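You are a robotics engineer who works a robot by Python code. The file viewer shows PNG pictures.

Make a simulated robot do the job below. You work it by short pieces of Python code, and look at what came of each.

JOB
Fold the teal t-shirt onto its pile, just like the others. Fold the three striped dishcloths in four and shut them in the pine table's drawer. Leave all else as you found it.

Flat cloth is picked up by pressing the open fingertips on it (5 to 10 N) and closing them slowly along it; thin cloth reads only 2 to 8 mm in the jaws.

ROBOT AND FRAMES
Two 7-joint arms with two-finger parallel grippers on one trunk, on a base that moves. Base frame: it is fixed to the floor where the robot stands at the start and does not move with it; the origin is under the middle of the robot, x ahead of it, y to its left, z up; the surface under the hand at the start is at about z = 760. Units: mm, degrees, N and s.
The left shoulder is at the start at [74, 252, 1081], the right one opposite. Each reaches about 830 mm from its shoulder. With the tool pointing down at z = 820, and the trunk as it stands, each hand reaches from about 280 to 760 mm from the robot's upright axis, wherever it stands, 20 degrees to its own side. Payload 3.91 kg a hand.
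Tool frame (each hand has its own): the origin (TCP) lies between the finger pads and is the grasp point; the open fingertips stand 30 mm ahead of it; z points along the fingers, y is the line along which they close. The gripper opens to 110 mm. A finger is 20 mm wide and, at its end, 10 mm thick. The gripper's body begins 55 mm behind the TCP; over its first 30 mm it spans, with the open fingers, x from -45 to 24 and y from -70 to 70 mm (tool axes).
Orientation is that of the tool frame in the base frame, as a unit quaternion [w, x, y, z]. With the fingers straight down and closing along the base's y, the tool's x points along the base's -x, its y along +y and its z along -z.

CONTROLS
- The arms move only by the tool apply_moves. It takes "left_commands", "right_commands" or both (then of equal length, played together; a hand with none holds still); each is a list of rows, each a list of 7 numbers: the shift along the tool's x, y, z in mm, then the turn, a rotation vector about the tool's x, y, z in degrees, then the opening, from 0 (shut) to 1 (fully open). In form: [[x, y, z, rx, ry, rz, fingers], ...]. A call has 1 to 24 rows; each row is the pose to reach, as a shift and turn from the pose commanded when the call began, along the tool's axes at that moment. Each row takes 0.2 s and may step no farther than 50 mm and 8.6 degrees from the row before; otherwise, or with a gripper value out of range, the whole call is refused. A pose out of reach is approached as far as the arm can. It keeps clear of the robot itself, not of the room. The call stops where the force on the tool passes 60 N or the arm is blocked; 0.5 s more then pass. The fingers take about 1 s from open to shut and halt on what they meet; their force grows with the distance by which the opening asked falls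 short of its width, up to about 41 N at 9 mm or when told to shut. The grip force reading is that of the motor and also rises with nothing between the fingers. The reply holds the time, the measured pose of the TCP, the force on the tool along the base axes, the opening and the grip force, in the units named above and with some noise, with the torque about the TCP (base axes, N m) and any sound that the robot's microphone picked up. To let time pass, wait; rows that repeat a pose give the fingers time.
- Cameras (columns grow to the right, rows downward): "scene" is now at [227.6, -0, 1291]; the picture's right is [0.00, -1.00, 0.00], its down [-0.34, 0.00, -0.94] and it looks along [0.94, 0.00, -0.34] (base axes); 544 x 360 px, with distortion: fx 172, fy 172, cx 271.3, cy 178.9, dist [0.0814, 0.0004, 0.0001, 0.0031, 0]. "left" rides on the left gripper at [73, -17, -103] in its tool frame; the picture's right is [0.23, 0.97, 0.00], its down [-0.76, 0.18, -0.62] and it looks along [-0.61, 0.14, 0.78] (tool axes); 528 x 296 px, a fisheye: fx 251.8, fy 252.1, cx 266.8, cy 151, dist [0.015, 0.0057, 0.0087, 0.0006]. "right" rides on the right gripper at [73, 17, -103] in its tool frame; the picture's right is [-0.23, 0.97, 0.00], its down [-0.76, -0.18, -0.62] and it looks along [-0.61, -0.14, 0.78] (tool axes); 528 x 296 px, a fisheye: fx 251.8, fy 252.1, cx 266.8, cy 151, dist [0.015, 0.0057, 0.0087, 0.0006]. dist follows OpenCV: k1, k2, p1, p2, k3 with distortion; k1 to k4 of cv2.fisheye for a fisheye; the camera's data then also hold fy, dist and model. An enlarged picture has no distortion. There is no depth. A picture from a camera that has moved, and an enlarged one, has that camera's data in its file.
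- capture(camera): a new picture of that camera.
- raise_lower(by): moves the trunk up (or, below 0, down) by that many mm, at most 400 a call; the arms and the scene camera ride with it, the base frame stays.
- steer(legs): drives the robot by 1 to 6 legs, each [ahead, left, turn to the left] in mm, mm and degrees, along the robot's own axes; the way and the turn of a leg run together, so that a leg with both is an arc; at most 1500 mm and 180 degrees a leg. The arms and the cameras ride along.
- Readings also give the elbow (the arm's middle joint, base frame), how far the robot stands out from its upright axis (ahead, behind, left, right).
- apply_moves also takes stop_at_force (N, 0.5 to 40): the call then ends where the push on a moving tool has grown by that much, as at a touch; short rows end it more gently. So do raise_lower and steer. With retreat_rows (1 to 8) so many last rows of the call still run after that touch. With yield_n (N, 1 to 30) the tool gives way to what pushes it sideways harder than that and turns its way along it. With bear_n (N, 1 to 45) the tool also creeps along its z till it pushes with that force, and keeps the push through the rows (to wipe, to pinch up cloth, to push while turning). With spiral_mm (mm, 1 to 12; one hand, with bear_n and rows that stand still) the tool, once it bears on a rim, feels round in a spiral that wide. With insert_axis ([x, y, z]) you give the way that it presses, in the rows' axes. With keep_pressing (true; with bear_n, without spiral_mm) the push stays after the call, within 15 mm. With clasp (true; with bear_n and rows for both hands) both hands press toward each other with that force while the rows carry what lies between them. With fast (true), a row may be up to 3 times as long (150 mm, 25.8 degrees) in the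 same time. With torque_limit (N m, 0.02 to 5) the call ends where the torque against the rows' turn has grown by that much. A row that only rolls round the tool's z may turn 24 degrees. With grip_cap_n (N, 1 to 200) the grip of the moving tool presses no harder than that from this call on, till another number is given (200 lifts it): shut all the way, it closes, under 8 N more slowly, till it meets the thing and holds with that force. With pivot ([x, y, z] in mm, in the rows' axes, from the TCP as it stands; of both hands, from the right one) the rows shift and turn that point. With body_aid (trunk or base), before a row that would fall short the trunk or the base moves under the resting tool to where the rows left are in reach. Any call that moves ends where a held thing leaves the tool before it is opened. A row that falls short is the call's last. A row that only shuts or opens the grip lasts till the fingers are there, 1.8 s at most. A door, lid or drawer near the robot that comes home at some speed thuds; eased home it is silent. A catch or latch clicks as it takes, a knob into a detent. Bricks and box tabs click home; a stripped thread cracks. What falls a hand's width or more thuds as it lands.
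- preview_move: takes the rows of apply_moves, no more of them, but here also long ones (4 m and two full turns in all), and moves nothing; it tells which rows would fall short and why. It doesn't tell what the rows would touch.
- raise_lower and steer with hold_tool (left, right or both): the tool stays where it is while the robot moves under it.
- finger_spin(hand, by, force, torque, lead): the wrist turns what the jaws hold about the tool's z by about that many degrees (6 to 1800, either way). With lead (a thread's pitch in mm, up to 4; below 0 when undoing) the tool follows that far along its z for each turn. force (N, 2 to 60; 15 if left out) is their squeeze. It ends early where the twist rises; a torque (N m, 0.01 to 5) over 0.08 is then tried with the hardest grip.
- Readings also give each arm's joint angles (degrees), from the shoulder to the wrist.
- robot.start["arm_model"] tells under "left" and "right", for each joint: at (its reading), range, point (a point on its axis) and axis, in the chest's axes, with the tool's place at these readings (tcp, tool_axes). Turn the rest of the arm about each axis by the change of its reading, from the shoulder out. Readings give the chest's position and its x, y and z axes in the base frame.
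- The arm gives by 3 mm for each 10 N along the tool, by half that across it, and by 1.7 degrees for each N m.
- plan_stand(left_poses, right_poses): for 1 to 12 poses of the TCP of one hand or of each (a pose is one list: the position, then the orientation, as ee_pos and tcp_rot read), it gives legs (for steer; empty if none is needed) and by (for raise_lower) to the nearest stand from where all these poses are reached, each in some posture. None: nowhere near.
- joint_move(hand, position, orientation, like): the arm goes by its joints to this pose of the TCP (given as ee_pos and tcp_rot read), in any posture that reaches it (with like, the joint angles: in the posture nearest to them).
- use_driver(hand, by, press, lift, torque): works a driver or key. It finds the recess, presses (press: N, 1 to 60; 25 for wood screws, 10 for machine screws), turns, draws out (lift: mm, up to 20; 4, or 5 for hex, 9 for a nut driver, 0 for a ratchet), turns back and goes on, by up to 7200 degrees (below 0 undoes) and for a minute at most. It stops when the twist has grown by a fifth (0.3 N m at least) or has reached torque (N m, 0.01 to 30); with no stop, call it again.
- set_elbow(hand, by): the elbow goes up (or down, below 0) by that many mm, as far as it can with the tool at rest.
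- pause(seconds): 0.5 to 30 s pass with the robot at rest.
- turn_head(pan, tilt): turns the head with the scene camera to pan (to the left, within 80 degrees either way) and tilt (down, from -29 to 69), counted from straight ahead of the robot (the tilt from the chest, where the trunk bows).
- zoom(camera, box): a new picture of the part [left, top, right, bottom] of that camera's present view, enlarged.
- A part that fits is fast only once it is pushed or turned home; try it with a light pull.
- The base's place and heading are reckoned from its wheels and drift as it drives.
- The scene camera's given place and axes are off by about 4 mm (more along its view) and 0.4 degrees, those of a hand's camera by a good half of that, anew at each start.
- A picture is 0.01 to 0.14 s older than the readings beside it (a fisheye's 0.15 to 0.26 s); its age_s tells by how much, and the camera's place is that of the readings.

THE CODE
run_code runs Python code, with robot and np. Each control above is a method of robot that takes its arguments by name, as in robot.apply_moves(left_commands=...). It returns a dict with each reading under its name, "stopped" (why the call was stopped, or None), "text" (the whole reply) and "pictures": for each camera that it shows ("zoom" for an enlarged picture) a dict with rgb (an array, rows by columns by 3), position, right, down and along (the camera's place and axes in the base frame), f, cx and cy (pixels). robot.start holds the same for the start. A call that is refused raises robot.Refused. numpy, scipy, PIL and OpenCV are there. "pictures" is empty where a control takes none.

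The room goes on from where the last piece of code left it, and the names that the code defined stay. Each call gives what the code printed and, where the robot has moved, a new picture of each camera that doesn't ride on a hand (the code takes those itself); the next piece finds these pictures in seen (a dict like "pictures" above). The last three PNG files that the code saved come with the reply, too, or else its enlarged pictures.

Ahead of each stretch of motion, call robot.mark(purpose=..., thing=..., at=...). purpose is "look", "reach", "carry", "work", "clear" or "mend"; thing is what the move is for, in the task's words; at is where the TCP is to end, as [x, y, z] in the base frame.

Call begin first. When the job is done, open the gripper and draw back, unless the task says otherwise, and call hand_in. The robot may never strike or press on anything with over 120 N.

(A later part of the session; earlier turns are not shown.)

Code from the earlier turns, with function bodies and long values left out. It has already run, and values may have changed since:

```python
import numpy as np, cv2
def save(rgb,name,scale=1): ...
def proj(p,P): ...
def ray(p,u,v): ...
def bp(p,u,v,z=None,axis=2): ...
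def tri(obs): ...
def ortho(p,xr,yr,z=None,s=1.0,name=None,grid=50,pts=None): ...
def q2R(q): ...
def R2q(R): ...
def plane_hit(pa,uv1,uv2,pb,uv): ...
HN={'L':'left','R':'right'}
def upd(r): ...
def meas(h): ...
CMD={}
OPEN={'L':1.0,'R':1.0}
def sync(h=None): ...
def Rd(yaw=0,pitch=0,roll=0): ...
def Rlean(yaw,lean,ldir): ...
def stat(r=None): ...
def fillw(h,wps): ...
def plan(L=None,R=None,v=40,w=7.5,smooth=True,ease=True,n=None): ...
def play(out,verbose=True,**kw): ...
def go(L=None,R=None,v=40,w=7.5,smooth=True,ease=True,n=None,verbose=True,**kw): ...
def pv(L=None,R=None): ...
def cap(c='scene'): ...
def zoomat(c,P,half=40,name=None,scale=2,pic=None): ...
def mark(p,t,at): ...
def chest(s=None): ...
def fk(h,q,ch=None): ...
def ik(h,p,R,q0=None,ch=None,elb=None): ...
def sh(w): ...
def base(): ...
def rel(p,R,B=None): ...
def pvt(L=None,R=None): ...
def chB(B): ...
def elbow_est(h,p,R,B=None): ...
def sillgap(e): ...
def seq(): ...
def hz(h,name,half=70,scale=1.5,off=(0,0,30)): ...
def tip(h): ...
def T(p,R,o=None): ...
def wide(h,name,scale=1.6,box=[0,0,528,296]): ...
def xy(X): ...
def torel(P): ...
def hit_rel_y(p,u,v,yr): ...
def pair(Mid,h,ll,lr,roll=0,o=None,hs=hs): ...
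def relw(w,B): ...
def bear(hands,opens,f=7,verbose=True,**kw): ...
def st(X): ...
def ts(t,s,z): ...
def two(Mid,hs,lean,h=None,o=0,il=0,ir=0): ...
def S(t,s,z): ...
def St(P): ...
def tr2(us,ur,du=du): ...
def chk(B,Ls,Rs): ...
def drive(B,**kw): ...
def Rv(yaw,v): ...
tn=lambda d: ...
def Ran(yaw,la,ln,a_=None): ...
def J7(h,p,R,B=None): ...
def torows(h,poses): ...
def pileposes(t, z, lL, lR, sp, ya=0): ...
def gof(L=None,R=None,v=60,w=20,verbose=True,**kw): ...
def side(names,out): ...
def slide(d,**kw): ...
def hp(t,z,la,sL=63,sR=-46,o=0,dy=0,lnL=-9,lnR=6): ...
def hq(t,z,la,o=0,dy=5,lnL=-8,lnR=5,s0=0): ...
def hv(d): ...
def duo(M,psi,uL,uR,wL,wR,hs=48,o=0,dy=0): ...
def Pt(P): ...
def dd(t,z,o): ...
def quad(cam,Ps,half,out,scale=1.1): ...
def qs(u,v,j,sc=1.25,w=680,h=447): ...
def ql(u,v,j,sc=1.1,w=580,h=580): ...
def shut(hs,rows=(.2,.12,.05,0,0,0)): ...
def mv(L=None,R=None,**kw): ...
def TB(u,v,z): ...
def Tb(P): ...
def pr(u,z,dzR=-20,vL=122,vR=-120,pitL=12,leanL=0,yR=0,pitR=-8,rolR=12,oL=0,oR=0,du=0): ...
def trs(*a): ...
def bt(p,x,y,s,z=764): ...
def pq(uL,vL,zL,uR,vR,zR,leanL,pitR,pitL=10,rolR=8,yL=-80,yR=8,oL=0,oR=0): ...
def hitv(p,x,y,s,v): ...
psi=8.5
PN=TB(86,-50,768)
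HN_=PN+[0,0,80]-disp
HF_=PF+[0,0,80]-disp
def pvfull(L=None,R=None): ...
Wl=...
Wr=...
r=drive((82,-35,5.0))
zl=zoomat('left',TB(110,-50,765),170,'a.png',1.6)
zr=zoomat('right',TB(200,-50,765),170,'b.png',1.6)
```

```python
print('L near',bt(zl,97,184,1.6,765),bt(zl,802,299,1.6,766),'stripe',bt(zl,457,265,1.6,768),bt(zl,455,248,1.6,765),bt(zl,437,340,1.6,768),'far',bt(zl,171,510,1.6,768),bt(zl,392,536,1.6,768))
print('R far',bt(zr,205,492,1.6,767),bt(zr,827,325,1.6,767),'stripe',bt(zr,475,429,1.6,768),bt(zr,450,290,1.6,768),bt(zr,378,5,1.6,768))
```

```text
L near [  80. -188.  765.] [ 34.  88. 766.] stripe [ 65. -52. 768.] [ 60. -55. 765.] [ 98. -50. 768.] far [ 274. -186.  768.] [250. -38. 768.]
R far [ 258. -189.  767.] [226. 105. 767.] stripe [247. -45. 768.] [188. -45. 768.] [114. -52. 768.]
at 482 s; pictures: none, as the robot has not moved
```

```python
RN=Rd(8,12,0);RF=Rd(8,1,0)
PN=TB(85,-47,774);PF=TB(224,-41,769)
mark('reach','red striped dishcloth',T(PN,RN)[0])
r=mv(L=[T(PN,RN,.40)],R=[T(PF,RF,.40)],v=22)
mark('work','red striped dishcloth',T(PN,RN)[0])
r=bear('LR',[.40]*4+[.34,.28,.22,.16,.10,.04,0,0,0],8)
print(Tb(tip('L')),Tb(tip('R')))
zl=zoomat('left',TB(110,-50,765),130,'a.png',1.5);zr=zoomat('right',TB(210,-45,765),130,'b.png',1.5)
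```

```text
L [574.  -40.9 800.2] z [ 0.21  0.03 -0.98] y [-0.14  0.99  0.  ] F [-0.4, 0.6, 0.4] gap 42.6 0.1 elb [426.9, 237.0, 928.1] J [90, 3, -72, 90, 46, -101, 79]
R [716.6 -22.3 796.7] z [ 0.02  0.01 -1.  ] y [-0.14  0.99  0.  ] F [-0.1, -0.2, 0.2] gap 43.2 0.0 elb [505.9, -248.1, 1032.9] J [111, 4, -92, 51, -96, 80, -134]
t 483.1 base [86.9, -38.8, 4.8] out [680.0, 300.0, 320.0, 320.0] trunk [-353.0, 161.0] chest [139.6, -32.2, 1099.5] head [0.0, 51.9]
L [575.3 -40.4 795.7] z [ 0.21  0.03 -0.98] y [-0.14  0.99 -0.01] F [0.6, 0.8, 8.5] gap 2.4 27.9 elb [425.0, 237.9, 925.2] J [89, 3, -72, 90, 45, -101, 78]
R [717.8 -22.  792.5] z [ 0.02  0.   -1.  ] y [-0.14  0.99  0.  ] F [-1.3, -0.8, 9.2] gap 3.0 28.6 elb [505.1, -242.9, 1030.0] J [110, 3, -92, 49, -96, 80, -135]
t 486.8 base [86.9, -38.8, 4.8] out [680.0, 310.0, 320.0, 320.0] trunk [-353.0, 161.0] chest [138.3, -32.3, 1099.6] head [0.0, 51.9]
[ 86.5 -47.  769.3] [224.7 -40.5 765.5]
at 487 s; pictures: scene, a.png, b.png
```

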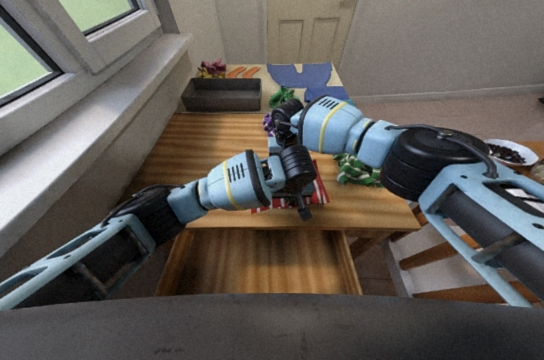

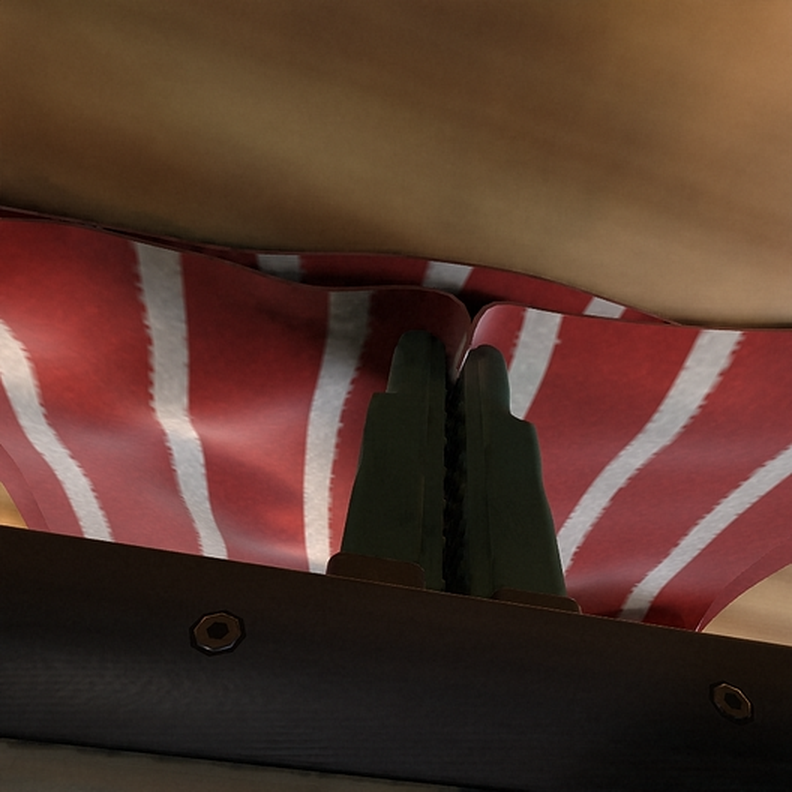

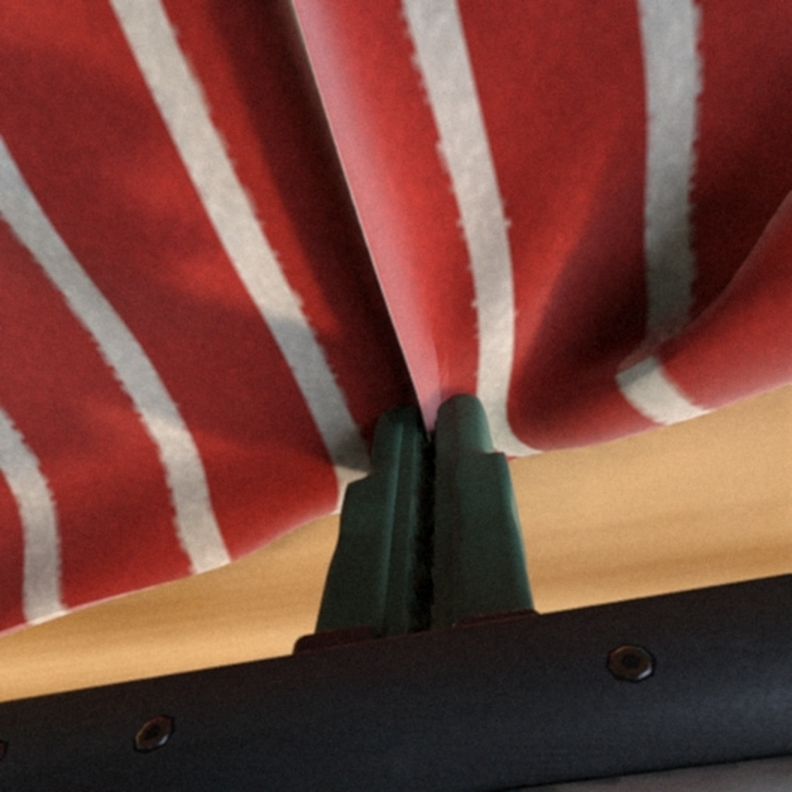

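```python
mark('mend','red striped dishcloth',T(TB(76,-48,780),RN)[0])
sync()
tR=tip('R');RF=CMD['R'][1]
Wl=[T(TB(90,-47,777),RN,0),T(TB(98,-47,779),RN,0),T(TB(104,-47,778),RN,0),T(TB(104,-47,778),RN,.1),T(TB(104,-47,780),RN,.22),T(TB(102,-47,785),RN,.34),T(TB(94,-47,790),RN,.42),T(TB(84,-48,790),RN,.42)]
Wr=[T(tR+[0,0,2],RF,0)]*len(Wl)
r=play({'L':Wl,'R':Wr})
zl=zoomat('left',TB(85,-50,768),90,'a.png',1.6);zr=zoomat('right',TB(170,-45,765),160,'b.png',1.5)
```

```text
L [573.5 -41.8 812.6] z [ 0.2   0.03 -0.98] y [-0.14  0.99  0.  ] F [-0.2, 0.5, -0.2] gap 45.6 0.0 elb [429.0, 234.1, 930.8] J [90, 2, -71, 91, 47, -103, 78]
R [717.7 -21.9 792.6] z [ 0.02  0.   -1.  ] y [-0.14  0.99  0.  ] F [-0.9, -0.4, 6.0] gap 3.0 28.3 elb [505.1, -244.0, 1031.1] J [110, 3, -92, 50, -96, 80, -135]
t 489.0 base [86.9, -38.8, 4.8] out [680.0, 310.0, 320.0, 320.0] trunk [-353.0, 161.0] chest [139.0, -32.4, 1099.4] head [0.0, 51.9]
at 489 s; pictures: scene, a.png, b.png
```

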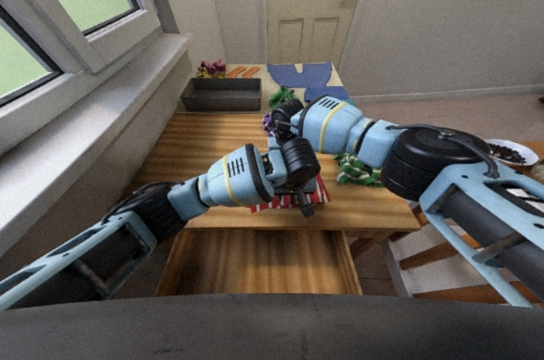

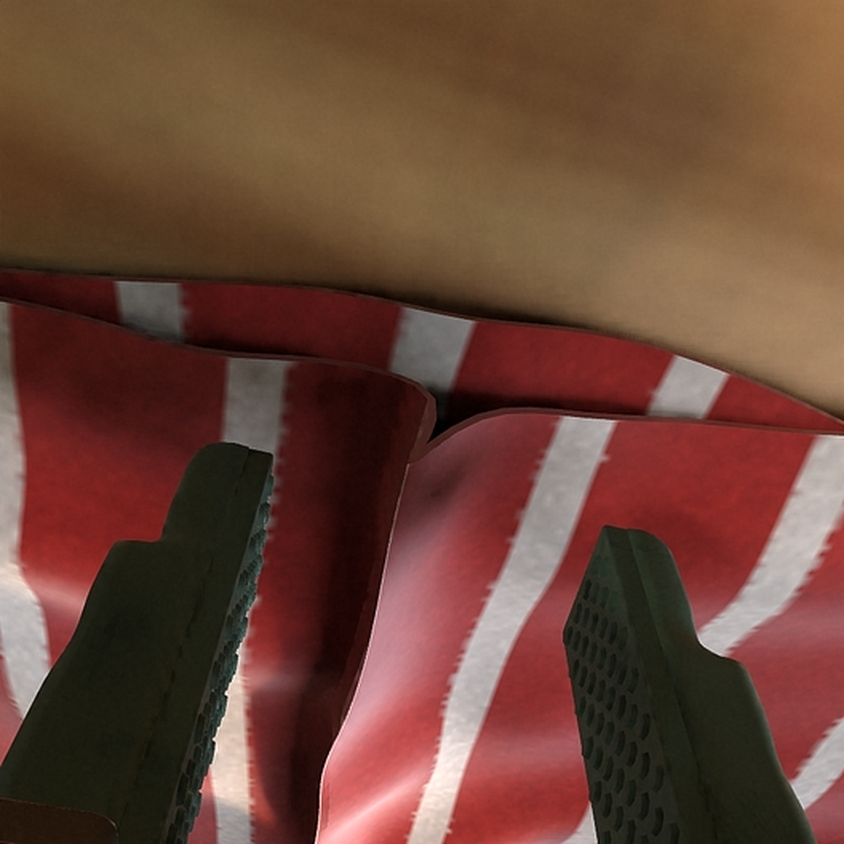

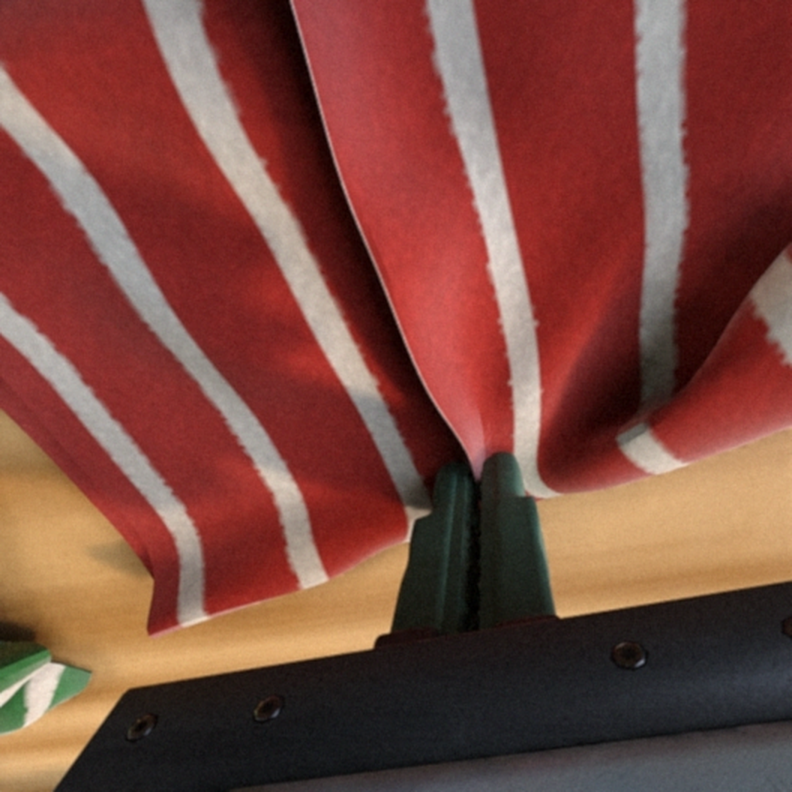

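```python
print('lower',[bt(zl,x,y,1.6,766)[:2].tolist() for x,y in [(150,281),(280,287),(440,315),(560,328),(700,364),(800,405)]])
print('top',[bt(zl,x,y,1.6,769)[:2].tolist() for x,y in [(150,338),(260,357),(380,370),(520,410),(585,417),(700,420),(830,434)]])
print(Tb(tip('L')))
```

```text
lower [[68.0, -95.0], [63.0, -77.0], [60.0, -55.0], [57.0, -38.0], [56.0, -16.0], [58.0, 1.0]]
top [[75.0, -94.0], [73.0, -78.0], [70.0, -61.0], [70.0, -39.0], [68.0, -30.0], [63.0, -13.0], [60.0, 6.0]]
[ 84. -48. 790.]
at 489 s; pictures: none, as the robot has not moved
```

```python
RN=Rd(11.5,15,0)
PN=TB(72,-48,774)
mark('mend','red striped dishcloth',T(PN,RN)[0])
r=mv(L=[T(PN+[0,0,8],RN,.42),T(PN,RN,.42)],v=10,verbose=False)
zl0=zoomat('left',TB(72,-50,768),70,'b.png',1.3)
r=bear('L',[.42]*3+[.36,.30,.24,.18,.12,.06,0,0,0],7)
print(Tb(tip('L')))
zl=zoomat('left',TB(72,-50,768),110,'a.png',1.6)
```

```text
L [561.  -43.4 795. ] z [ 0.25  0.05 -0.97] y [-0.2   0.98  0.  ] F [1.0, -0.2, 5.3] gap 3.6 35.5 elb [421.0, 234.0, 917.2] J [87, 3, -73, 93, 42, -103, 84]
R [717.6 -22.  792.6] z [ 0.02  0.01 -1.  ] y [-0.14  0.99  0.  ] F [-0.8, -0.4, 6.3] gap 3.0 28.9 elb [504.9, -244.1, 1030.0] J [110, 3, -92, 50, -96, 80, -135]
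t 493.7 base [86.9, -38.8, 4.8] out [680.0, 310.0, 320.0, 320.0] trunk [-353.0, 161.0] chest [138.7, -32.5, 1099.4] head [0.0, 51.9]
[ 73.  -48.1 768.9]
at 494 s; pictures: scene, b.png, a.png
```

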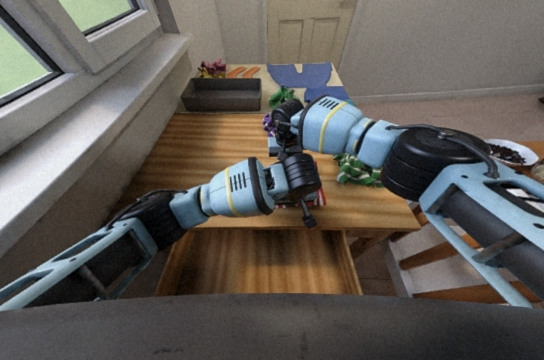

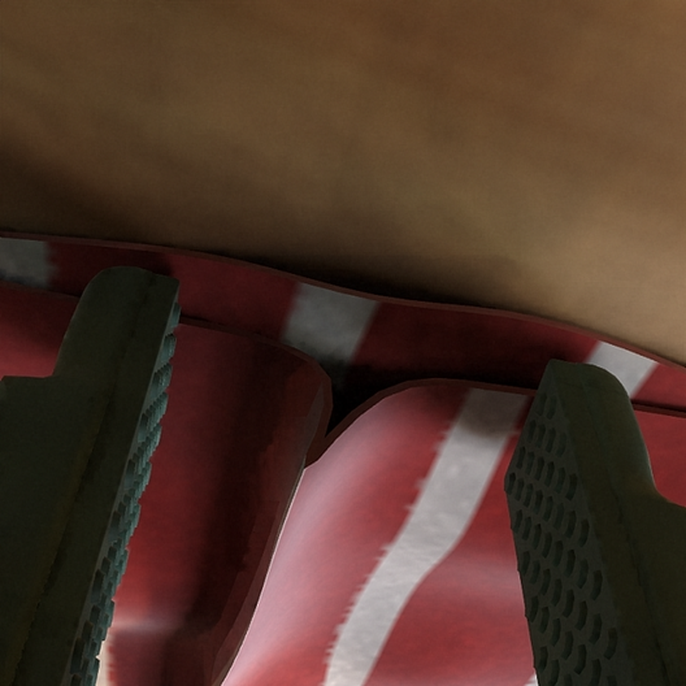

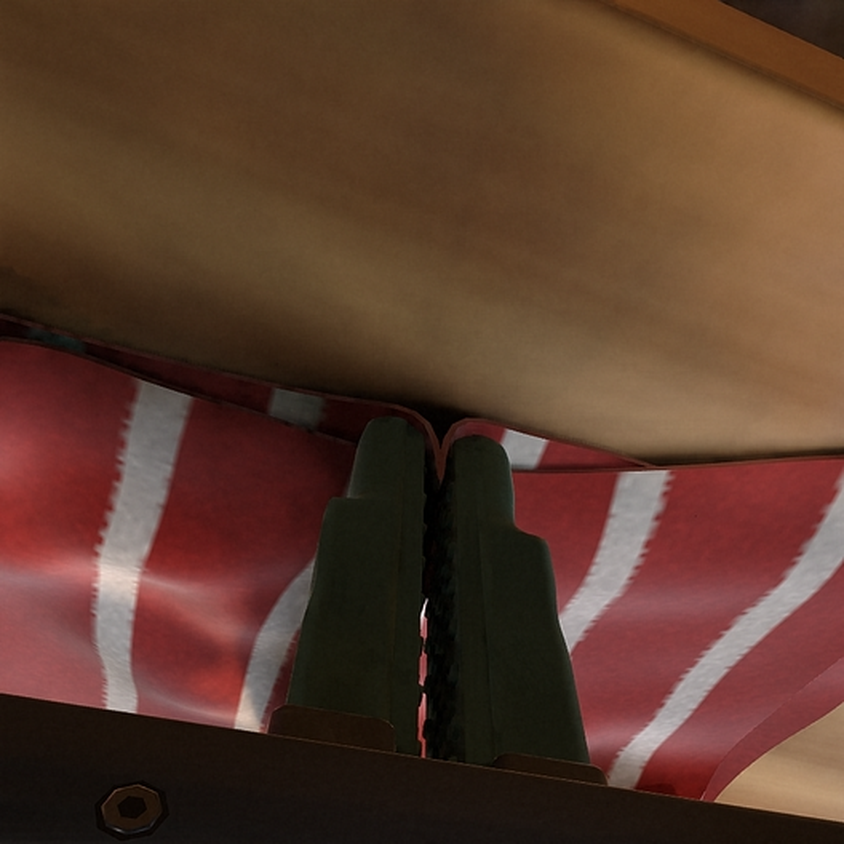

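```python
sync()
tL,tR=tip('L'),tip('R');print(Tb(tL),Tb(tR),np.linalg.norm(tL-tR))
HS=np.linalg.norm((tL-tR)[:2])/2
def pair(u,v,z,psi,pL,pR,roll=0,hs=None,o=0,dz=-3,dyL=0):
    hs=HS if hs is None else hs
    M=TB(u,v,z);d=hv(psi)
    return T(M-hs*d,Rd(psi+dyL,pL,roll),o),T(M+hs*d+[0,0,dz],Rd(psi,pR,roll),o)
M0=Tb((tL+tR)/2);ps0=np.degrees(np.arctan2(*(tR-tL)[[1,0]]));print(M0,ps0,HS)
W1=[pair(M0[0],M0[1],800,ps0,15,1,dyL=4,hs=HS+1),pair(M0[0]-6,M0[1],850,ps0,15,2,dyL=3,hs=HS+2),pair(M0[0]-15,M0[1],915,ps0,16,3,dyL=2,hs=HS+2)]
W2=[pair(110,-50,925,-20,18,2,hs=HS+2),pair(60,-60,925,-52,20,-2,hs=HS+2),pair(0,-70,920,-85.3,18,-8,hs=HS+2),pair(-60,-75,910,-85.3,16,-8,hs=HS+2)]
print(pvfull(L=[w[0] for w in W1+W2],R=[w[1] for w in W1+W2]))
```

```text
[ 73.  -48.1 768.9] [224.6 -40.4 765.6] 151.81383274758912
[148.8 -44.3 767.2] 7.6177282612604715 75.88924452991752
every row is in reach
at 494 s; pictures: scene
```

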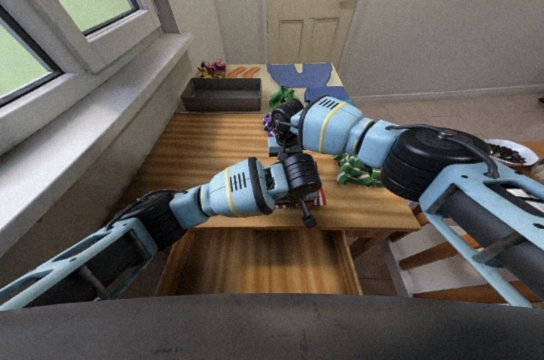

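```python
mark('work','red striped dishcloth',W1[-1][0][0])
r=mv(L=[w[0] for w in W1],R=[w[1] for w in W1],v=18)
zl=zoomat('left',TB(70,-46,850),130,'a.png',1.5);zr=zoomat('right',TB(170,-45,850),160,'b.png',1.5)
zs=zoomat('scene',TB(120,-45,840),150,'c.png',1.6)
```

```text
L [544.3 -44.5 937.2] z [ 0.27  0.05 -0.96] y [-0.17  0.99  0.  ] F [0.4, 0.4, 0.0] gap 3.6 35.5 elb [468.1, 251.9, 1079.1] J [118, 5, -82, 101, 73, -100, 97]
R [703.3 -23.5 935.7] z [ 0.05  0.01 -1.  ] y [-0.13  0.99  0.  ] F [-0.5, -0.2, 0.0] gap 2.1 25.8 elb [512.1, -272.9, 1104.0] J [123, 8, -87, 63, -91, 92, -128]
t 496.3 base [86.9, -38.8, 4.8] out [660.0, 310.0, 320.0, 340.0] trunk [-353.0, 161.0] chest [140.1, -32.2, 1098.2] head [0.0, 51.9]
at 497 s; pictures: scene, a.png, b.png, c.png
```

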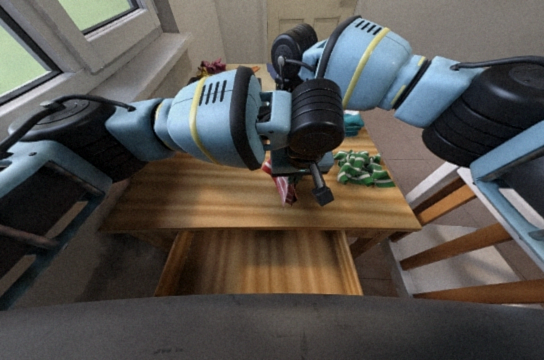

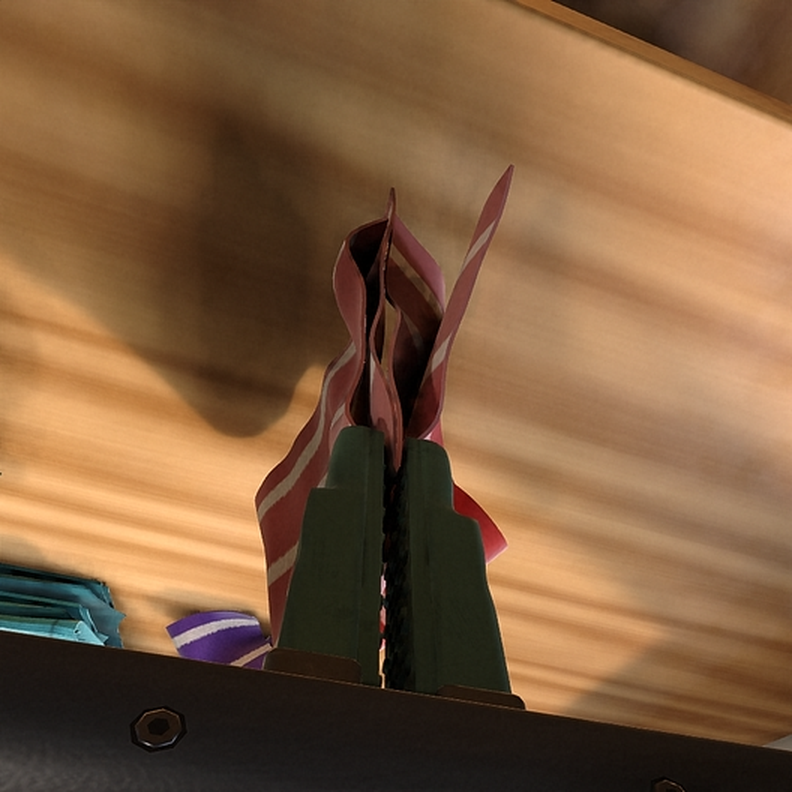

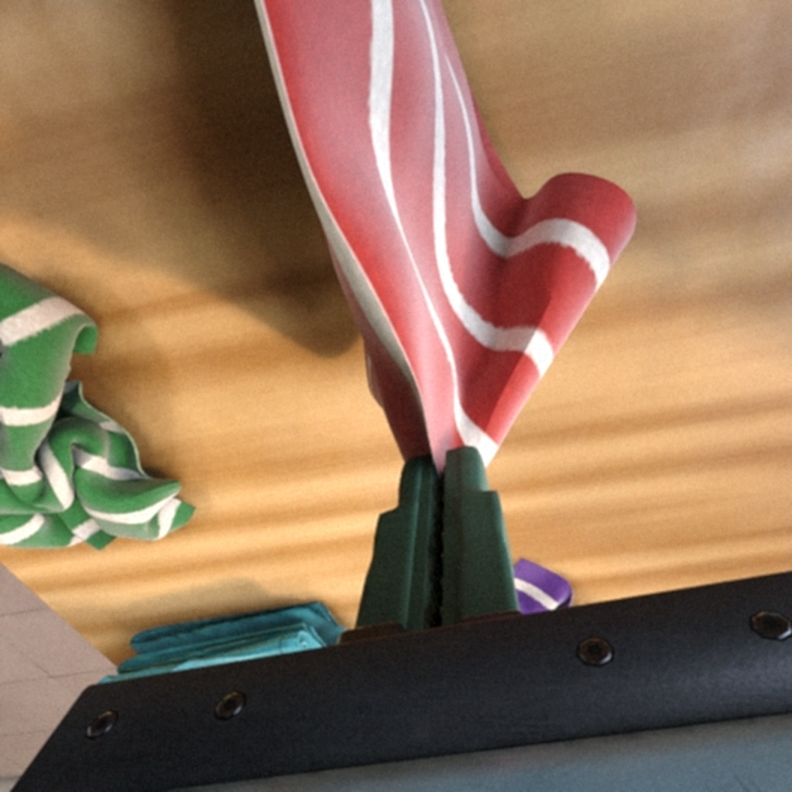

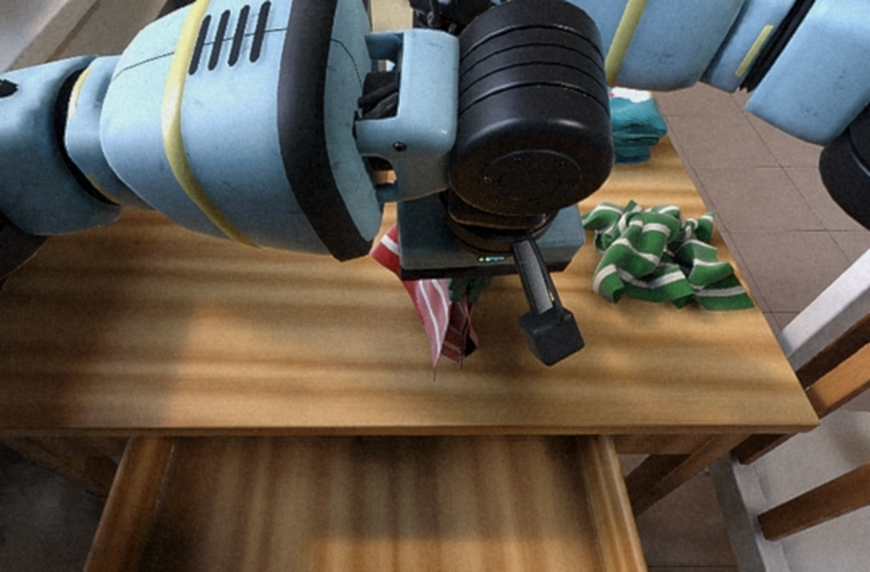

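```python
W2=[pair(110,-50,925,-20,18,2,hs=HS+2),pair(65,-60,925,-52,20,-2,hs=HS+2),pair(10,-70,922,-85.3,18,-8,hs=HS+2),pair(-45,-75,915,-85.3,16,-8,hs=HS+2)]
for w in W2: chk((86.9,-38.8,4.8),[w[0]],[w[1]])
mark('carry','red striped dishcloth',W2[-1][0][0])
r=mv(L=[w[0] for w in W2],R=[w[1] for w in W2],v=26,w=6.5)
zl=zoomat('left',TB(-45,-40,850),150,'a.png',1.5);zr=zoomat('right',TB(-45,-110,850),150,'b.png',1.5)
zs=zoomat('scene',TB(-45,-75,850),170,'c.png',1.7)
```

```text
(86.9, -38.8, 4.8) L d397 w(384,15) sg188 | R d540 w(580,-75)
(86.9, -38.8, 4.8) L d368 w(388,72) sg159 | R d466 w(518,-127)
(86.9, -38.8, 4.8) L d389 w(416,80) sg157 | R d356 w(416,-173)
(86.9, -38.8, 4.8) L d347 w(361,68) sg159 | R d301 w(361,-178)
L [446.5   6.6 937.8] z [ 0.02 -0.27 -0.96] y [1.   0.08 0.  ] F [0.0, 0.1, 0.1] gap 3.6 35.9 elb [437.1, 362.0, 1067.1] J [115, 25, -78, 125, 88, -84, 9]
R [ 458.8 -160.5  936.9] z [-0.01  0.13 -0.99] y [ 1.    0.08 -0.  ] F [-0.2, -0.3, -0.4] gap 2.1 25.6 elb [438.0, -492.9, 1093.9] J [120, 49, -82, 135, -83, 87, -3]
t 501.6 base [86.9, -38.8, 4.8] out [440.0, 300.0, 430.0, 550.0] trunk [-353.0, 161.0] chest [139.7, -32.2, 1098.9] head [0.0, 51.9]
at 503 s; pictures: scene, a.png, b.png, c.png
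```

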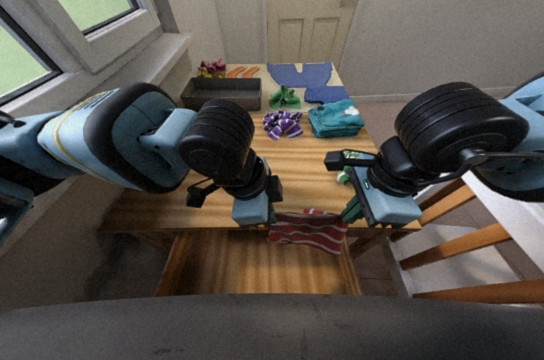

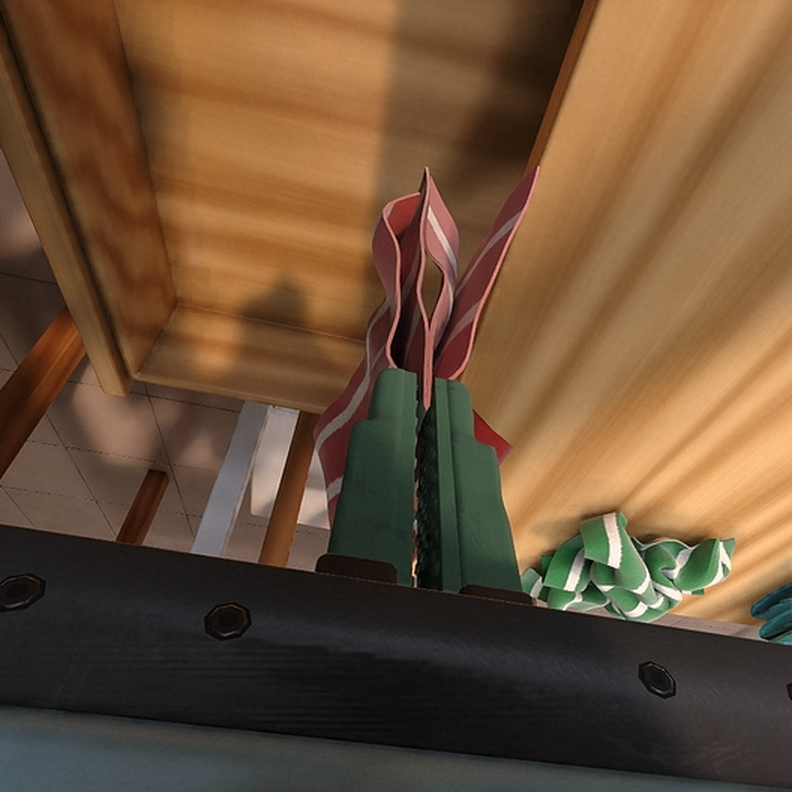

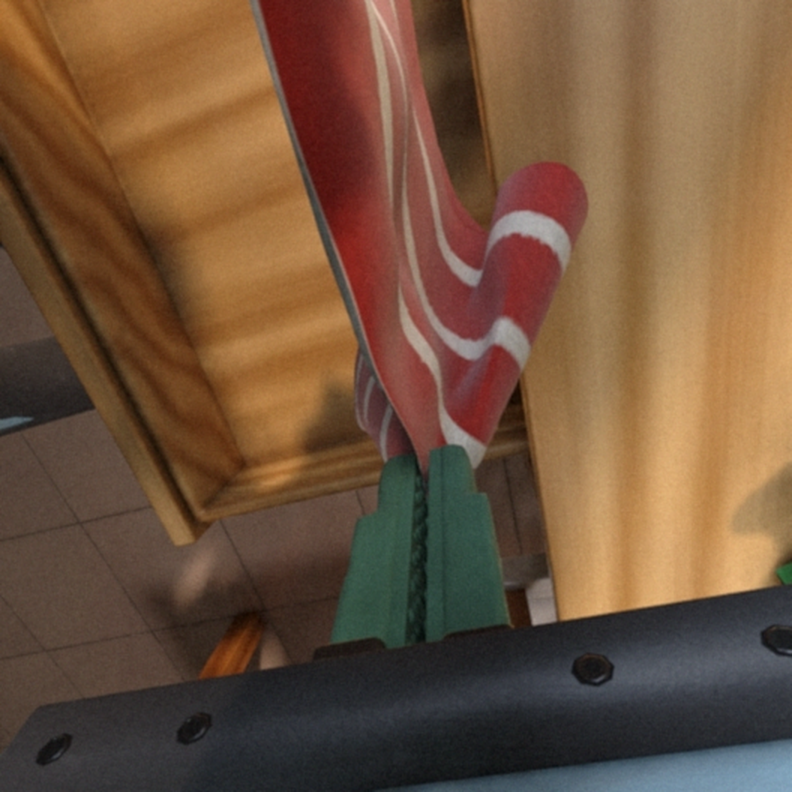

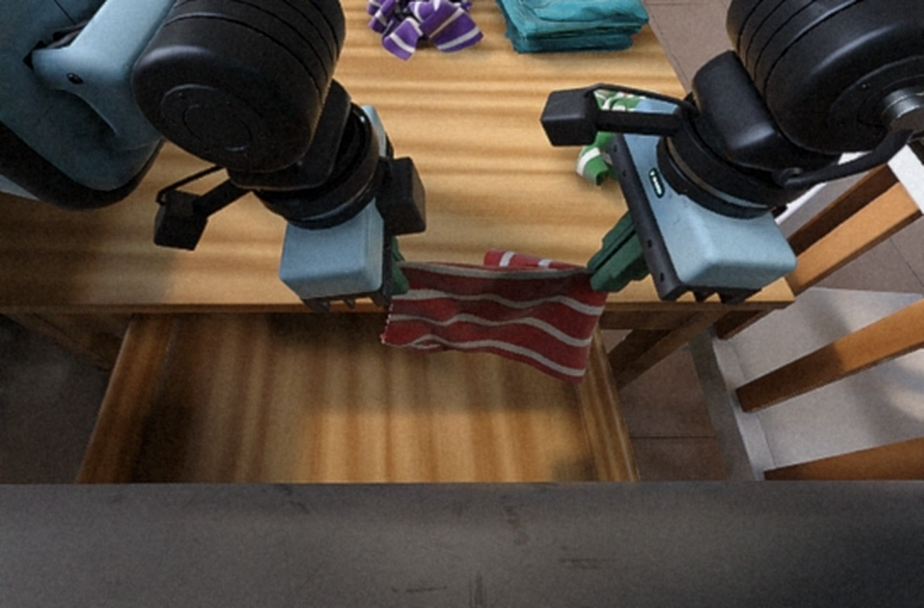

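```python
mark('carry','red striped dishcloth',pair(-275,-75,915,-85.3,16,-8)[0][0])
r=drive((-143,-58,4.8))
print(Tb(tip('L')),Tb(tip('R')))
W3=[pair(-284,-74,880,-85.3,17,0,hs=HS+2),pair(-288,-72,842,-85.3,17,8,hs=HS+3,dz=0)]
b,hb=base()
for w in W3: chk((b[0],b[1],hb),[w[0]],[w[1]])
r=mv(L=[w[0] for w in W3],R=[w[1] for w in W3],v=22)
zl=zoomat('left',TB(-285,-40,770),150,'a.png',1.5);zr=zoomat('right',TB(-285,-110,770),150,'b.png',1.5)
zs=zoomat('scene',TB(-270,-75,780),170,'c.png',1.7)
```

```text
L [214.5 -12.8 937.6] z [ 0.03 -0.27 -0.96] y [1.   0.08 0.  ] F [-0.4, -0.1, -0.1] gap 3.6 35.2 elb [205.0, 343.1, 1066.0] J [115, 25, -78, 125, 88, -84, 9]
R [ 227.2 -180.1  937.1] z [-0.01  0.14 -0.99] y [ 1.    0.08 -0.  ] F [-0.2, -0.2, -0.5] gap 2.1 25.4 elb [207.3, -512.2, 1094.1] J [120, 49, -82, 135, -83, 87, -3]
t 505.4 base [-151.6, -55.2, 5.0] out [440.0, 310.0, 430.0, 550.0] trunk [-353.0, 162.0] chest [-92.3, -52.1, 1098.8] head [0.0, 51.9]
[-276.5    2.5  911.6] [-277.8 -154.2  910.4]
(np.float64(-151.6), np.float64(-55.2), 5.0) L d338 w(361,68) sg137 | R d302 w(360,-151)
(np.float64(-151.6), np.float64(-55.2), 5.0) L d335 w(357,71) sg116 | R d312 w(356,-120)
L [202.   -8.9 868. ] z [ 0.03 -0.29 -0.96] y [1.   0.09 0.  ] F [-0.1, -1.5, -0.4] gap 3.6 35.0 elb [192.9, 353.0, 1021.2] J [107, 27, -85, 128, 77, -79, 9]
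R [ 216.  -169.8  868.2] z [ 0.02 -0.14 -0.99] y [1.   0.08 0.  ] F [-0.1, 1.6, 0.6] gap 2.1 25.5 elb [246.2, -450.0, 1070.1] J [117, 36, -93, 132, -94, 96, 6]
t 507.4 base [-152.0, -55.3, 5.0] out [440.0, 310.0, 440.0, 490.0] trunk [-353.0, 162.0] chest [-92.2, -52.1, 1098.8] head [0.0, 51.9]
at 508 s; pictures: scene, a.png, b.png, c.png
```

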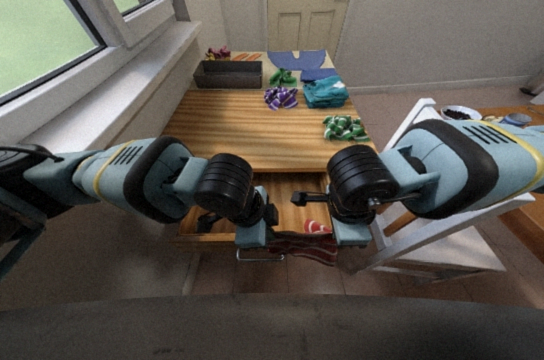

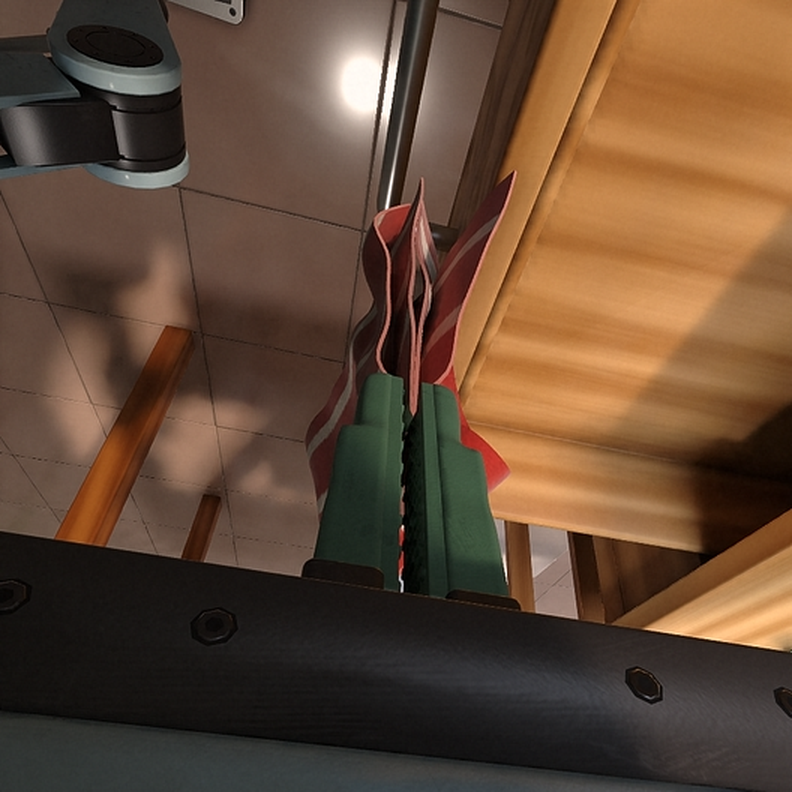

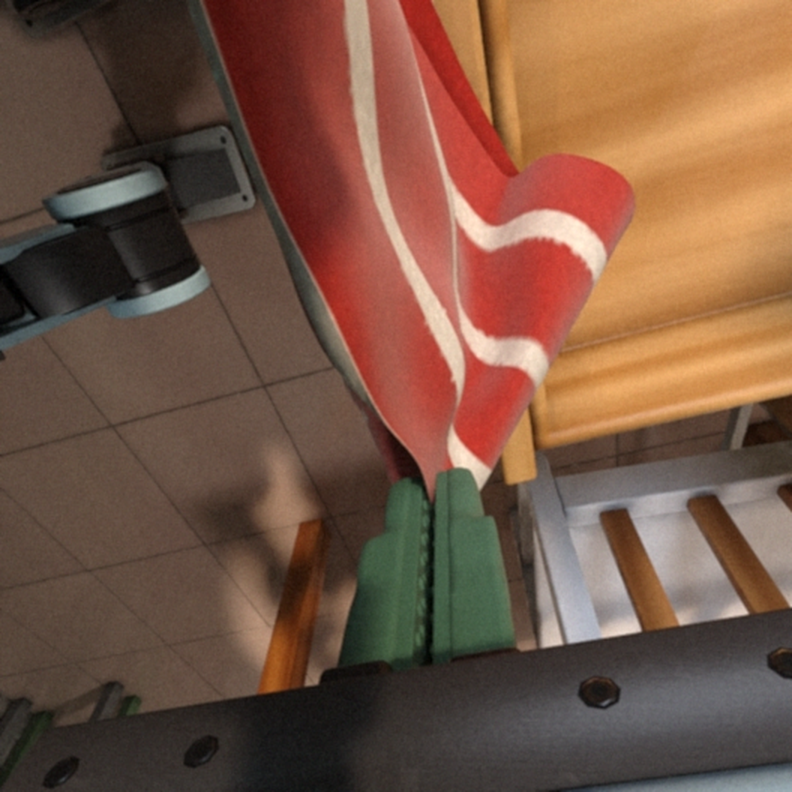

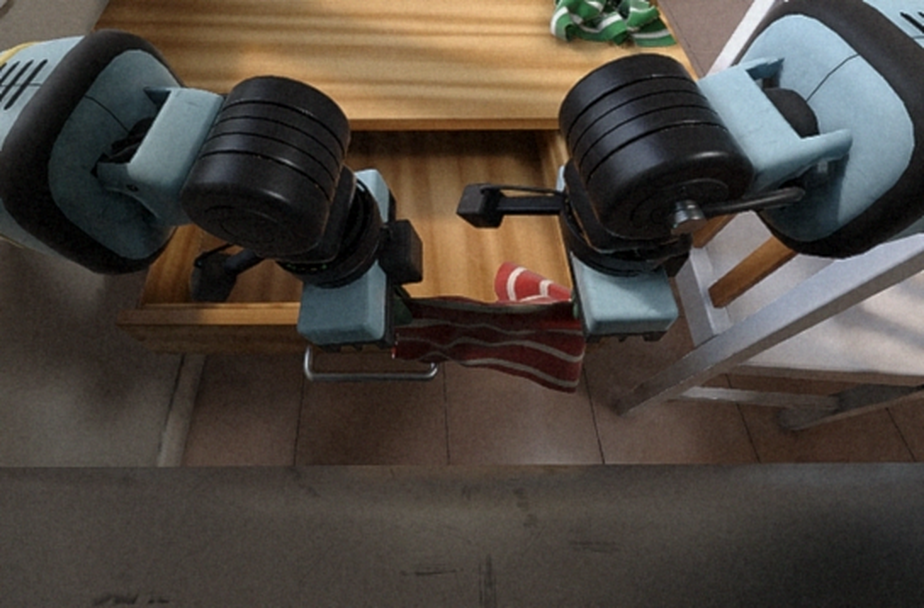

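```python
za=zoomat('scene',TB(-270,-80,770),105,'a.png',1.9)
zb=zoomat('right',TB(-275,-90,760),190,'b.png',1.6)
zc=zoomat('left',TB(-285,-40,760),100,'c.png',1.6)
```

```text
at 508 s; pictures: a.png, b.png, c.png
```

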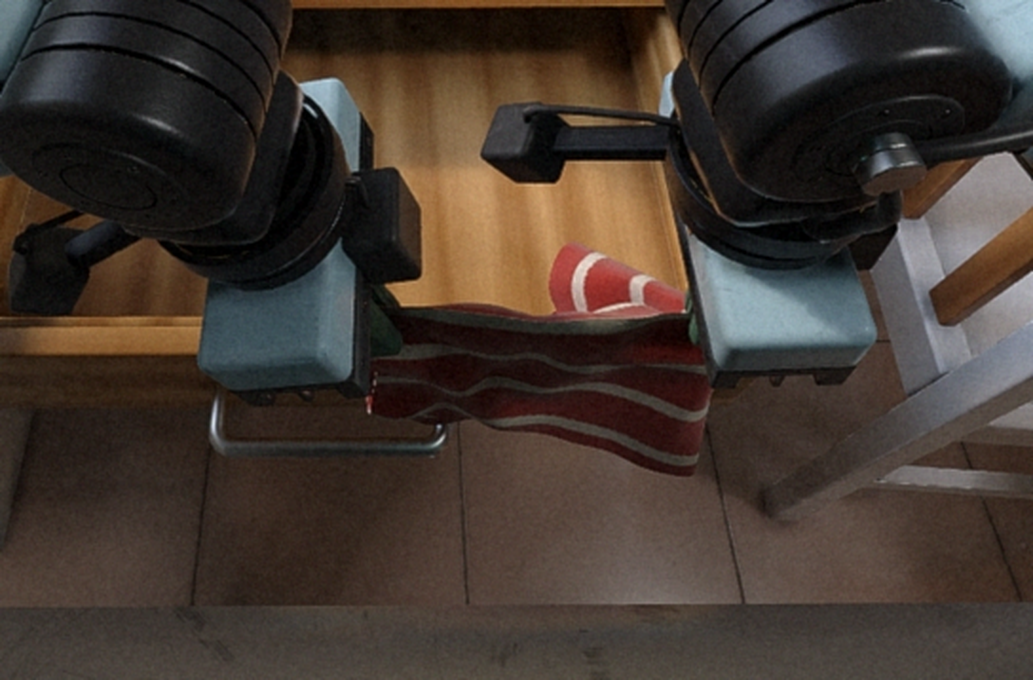

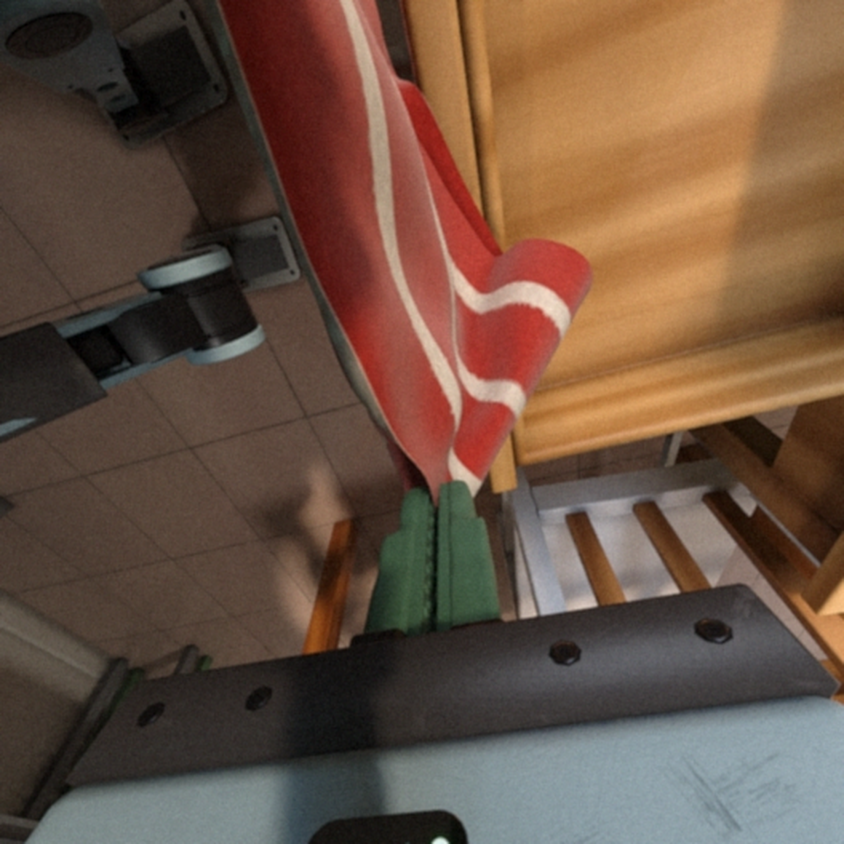

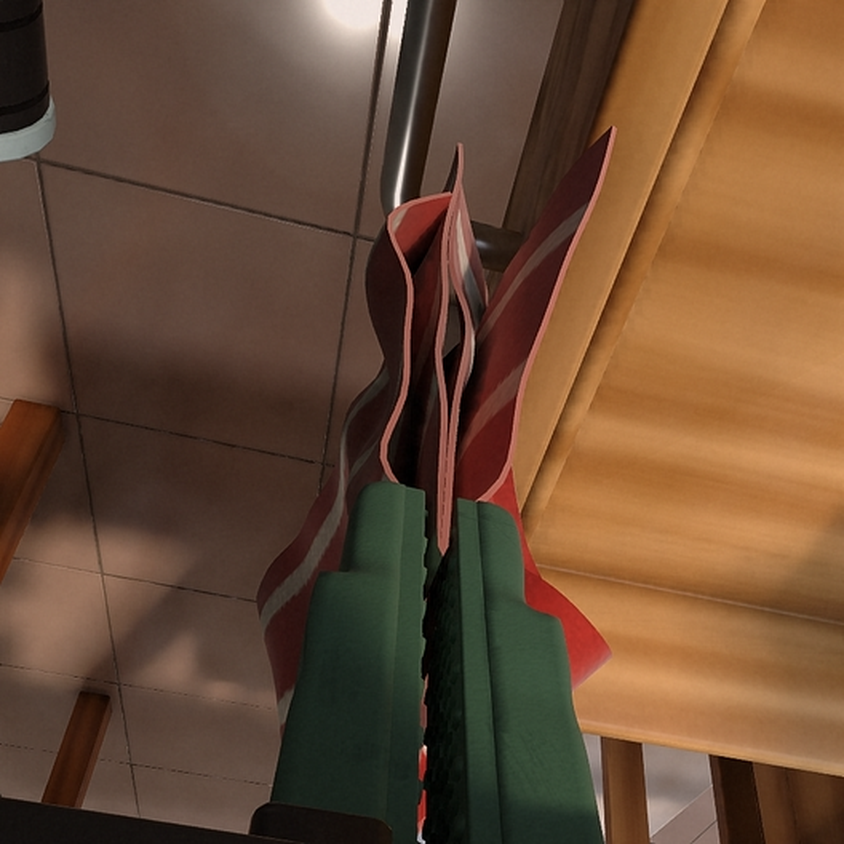

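```python
for nm,a in [('cone s+r',((za,568,243,1.9),(zb,589,265,1.6))),('cone l+r',((zc,611,655,1.6),(zb,589,265,1.6))),('cone s+l',((za,568,243,1.9),(zc,611,655,1.6))),('inner hem L',((za,368,412,1.9),(zc,460,144,1.6))),('back corner',((za,690,474,1.9),(zc,258,600,1.6)))]:
    t=trs(*a);print(nm,Tb(t[0]),t[1])
print(Tb(tip('L')),Tb(tip('R')))
```

```text
cone s+r [-225.4  -97.8  808. ] [4.1, 4.1]
cone l+r [-211.9 -101.4  770.2] [2.7, 2.7]
cone s+l [-203.7 -112.4  761.6] [0.5, 0.5]
inner hem L [-288.4    8.2  706.9] [2.7, 2.7]
back corner [-325.1 -170.1  722.8] [3.3, 3.3]
[-288.     6.9  842. ] [-288.  -150.9  842. ]
at 508 s; pictures: none, as the robot has not moved
```

```python
B=(-152,-55.3,5.0)
def pz(u,v,z,roll=0,pL=17,pR=6,o=0,hs=None): return pair(u,v,z,-85.3,pL,pR,roll=roll,hs=HS+2.5 if hs is None else hs,dz=0,o=o)
W4=[pz(-305,-130,850,-4),pz(-314,-205,846,-8),pz(-314,-236,825,-8),pz(-308,-238,796,-8),pz(-284,-232,792,-3),pz(-277,-190,792),pz(-276,-135,796)]
for w in W4: chk(B,[w[0]],[w[1]])
print(pvfull(L=[w[0] for w in W4],R=[w[1] for w in W4]))
for w in W4[2:4]: print(elbow_est('R',w[1][0],w[1][1],B))
```

```text
(-152, -55.3, 5.0) L d367 w(356,12) sg156 | R d287 w(355,-185)
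(-152, -55.3, 5.0) L d425 w(361,-63) sg216 | R d285 w(360,-260)
(-152, -55.3, 5.0) L d450 w(361,-94) sg239 | R d290 w(360,-291)
(-152, -55.3, 5.0) L d460 w(367,-96) sg236 | R d302 w(366,-293)
(-152, -55.3, 5.0) L d459 w(372,-90) sg229 | R d307 w(371,-287)
(-152, -55.3, 5.0) L d426 w(368,-48) sg190 | R d301 w(367,-245)
(-152, -55.3, 5.0) L d389 w(369,7) sg141 | R d308 w(368,-190)
every row is in reach
(array([ 106.3442539 , -593.57070132, 1058.52707118]), np.float64(289.80288101238847))
(array([ 106.59373304, -591.20309122, 1041.69080726]), np.float64(302.16555905720827))
at 508 s; pictures: scene
```

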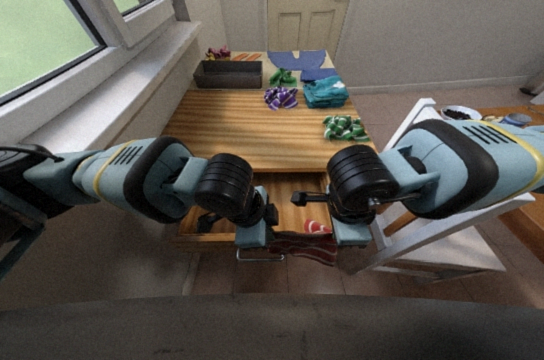

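```python
mark('mend','red striped dishcloth',W4[4][0][0])
r=mv(L=[w[0] for w in W4[:5]],R=[w[1] for w in W4[:5]],v=24)
za=zoomat('scene',TB(-270,-230,740),130,'a.png',1.7)
zb=zoomat('right',TB(-270,-250,720),170,'b.png',1.4)
zc=zoomat('left',TB(-280,-200,720),130,'c.png',1.4)
```

```text
L [ 221.7 -168.8  817.3] z [-0.03 -0.29 -0.96] y [ 1.    0.07 -0.05] F [-0.3, -0.3, -0.3] gap 3.6 35.4 elb [223.0, 195.9, 994.1] J [103, 0, -90, 99, 73, -75, 8]
R [ 234.9 -329.1  818.5] z [-0.04 -0.11 -0.99] y [ 1.    0.08 -0.05] F [-0.1, -0.2, 0.2] gap 2.1 25.7 elb [119.9, -586.1, 1062.1] J [111, 68, -97, 133, -103, 87, -23]
t 510.9 base [-151.9, -55.3, 5.0] out [460.0, 300.0, 310.0, 620.0] trunk [-353.0, 162.0] chest [-92.2, -52.2, 1099.2] head [0.0, 51.9]
at 512 s; pictures: scene, a.png, b.png, c.png
```

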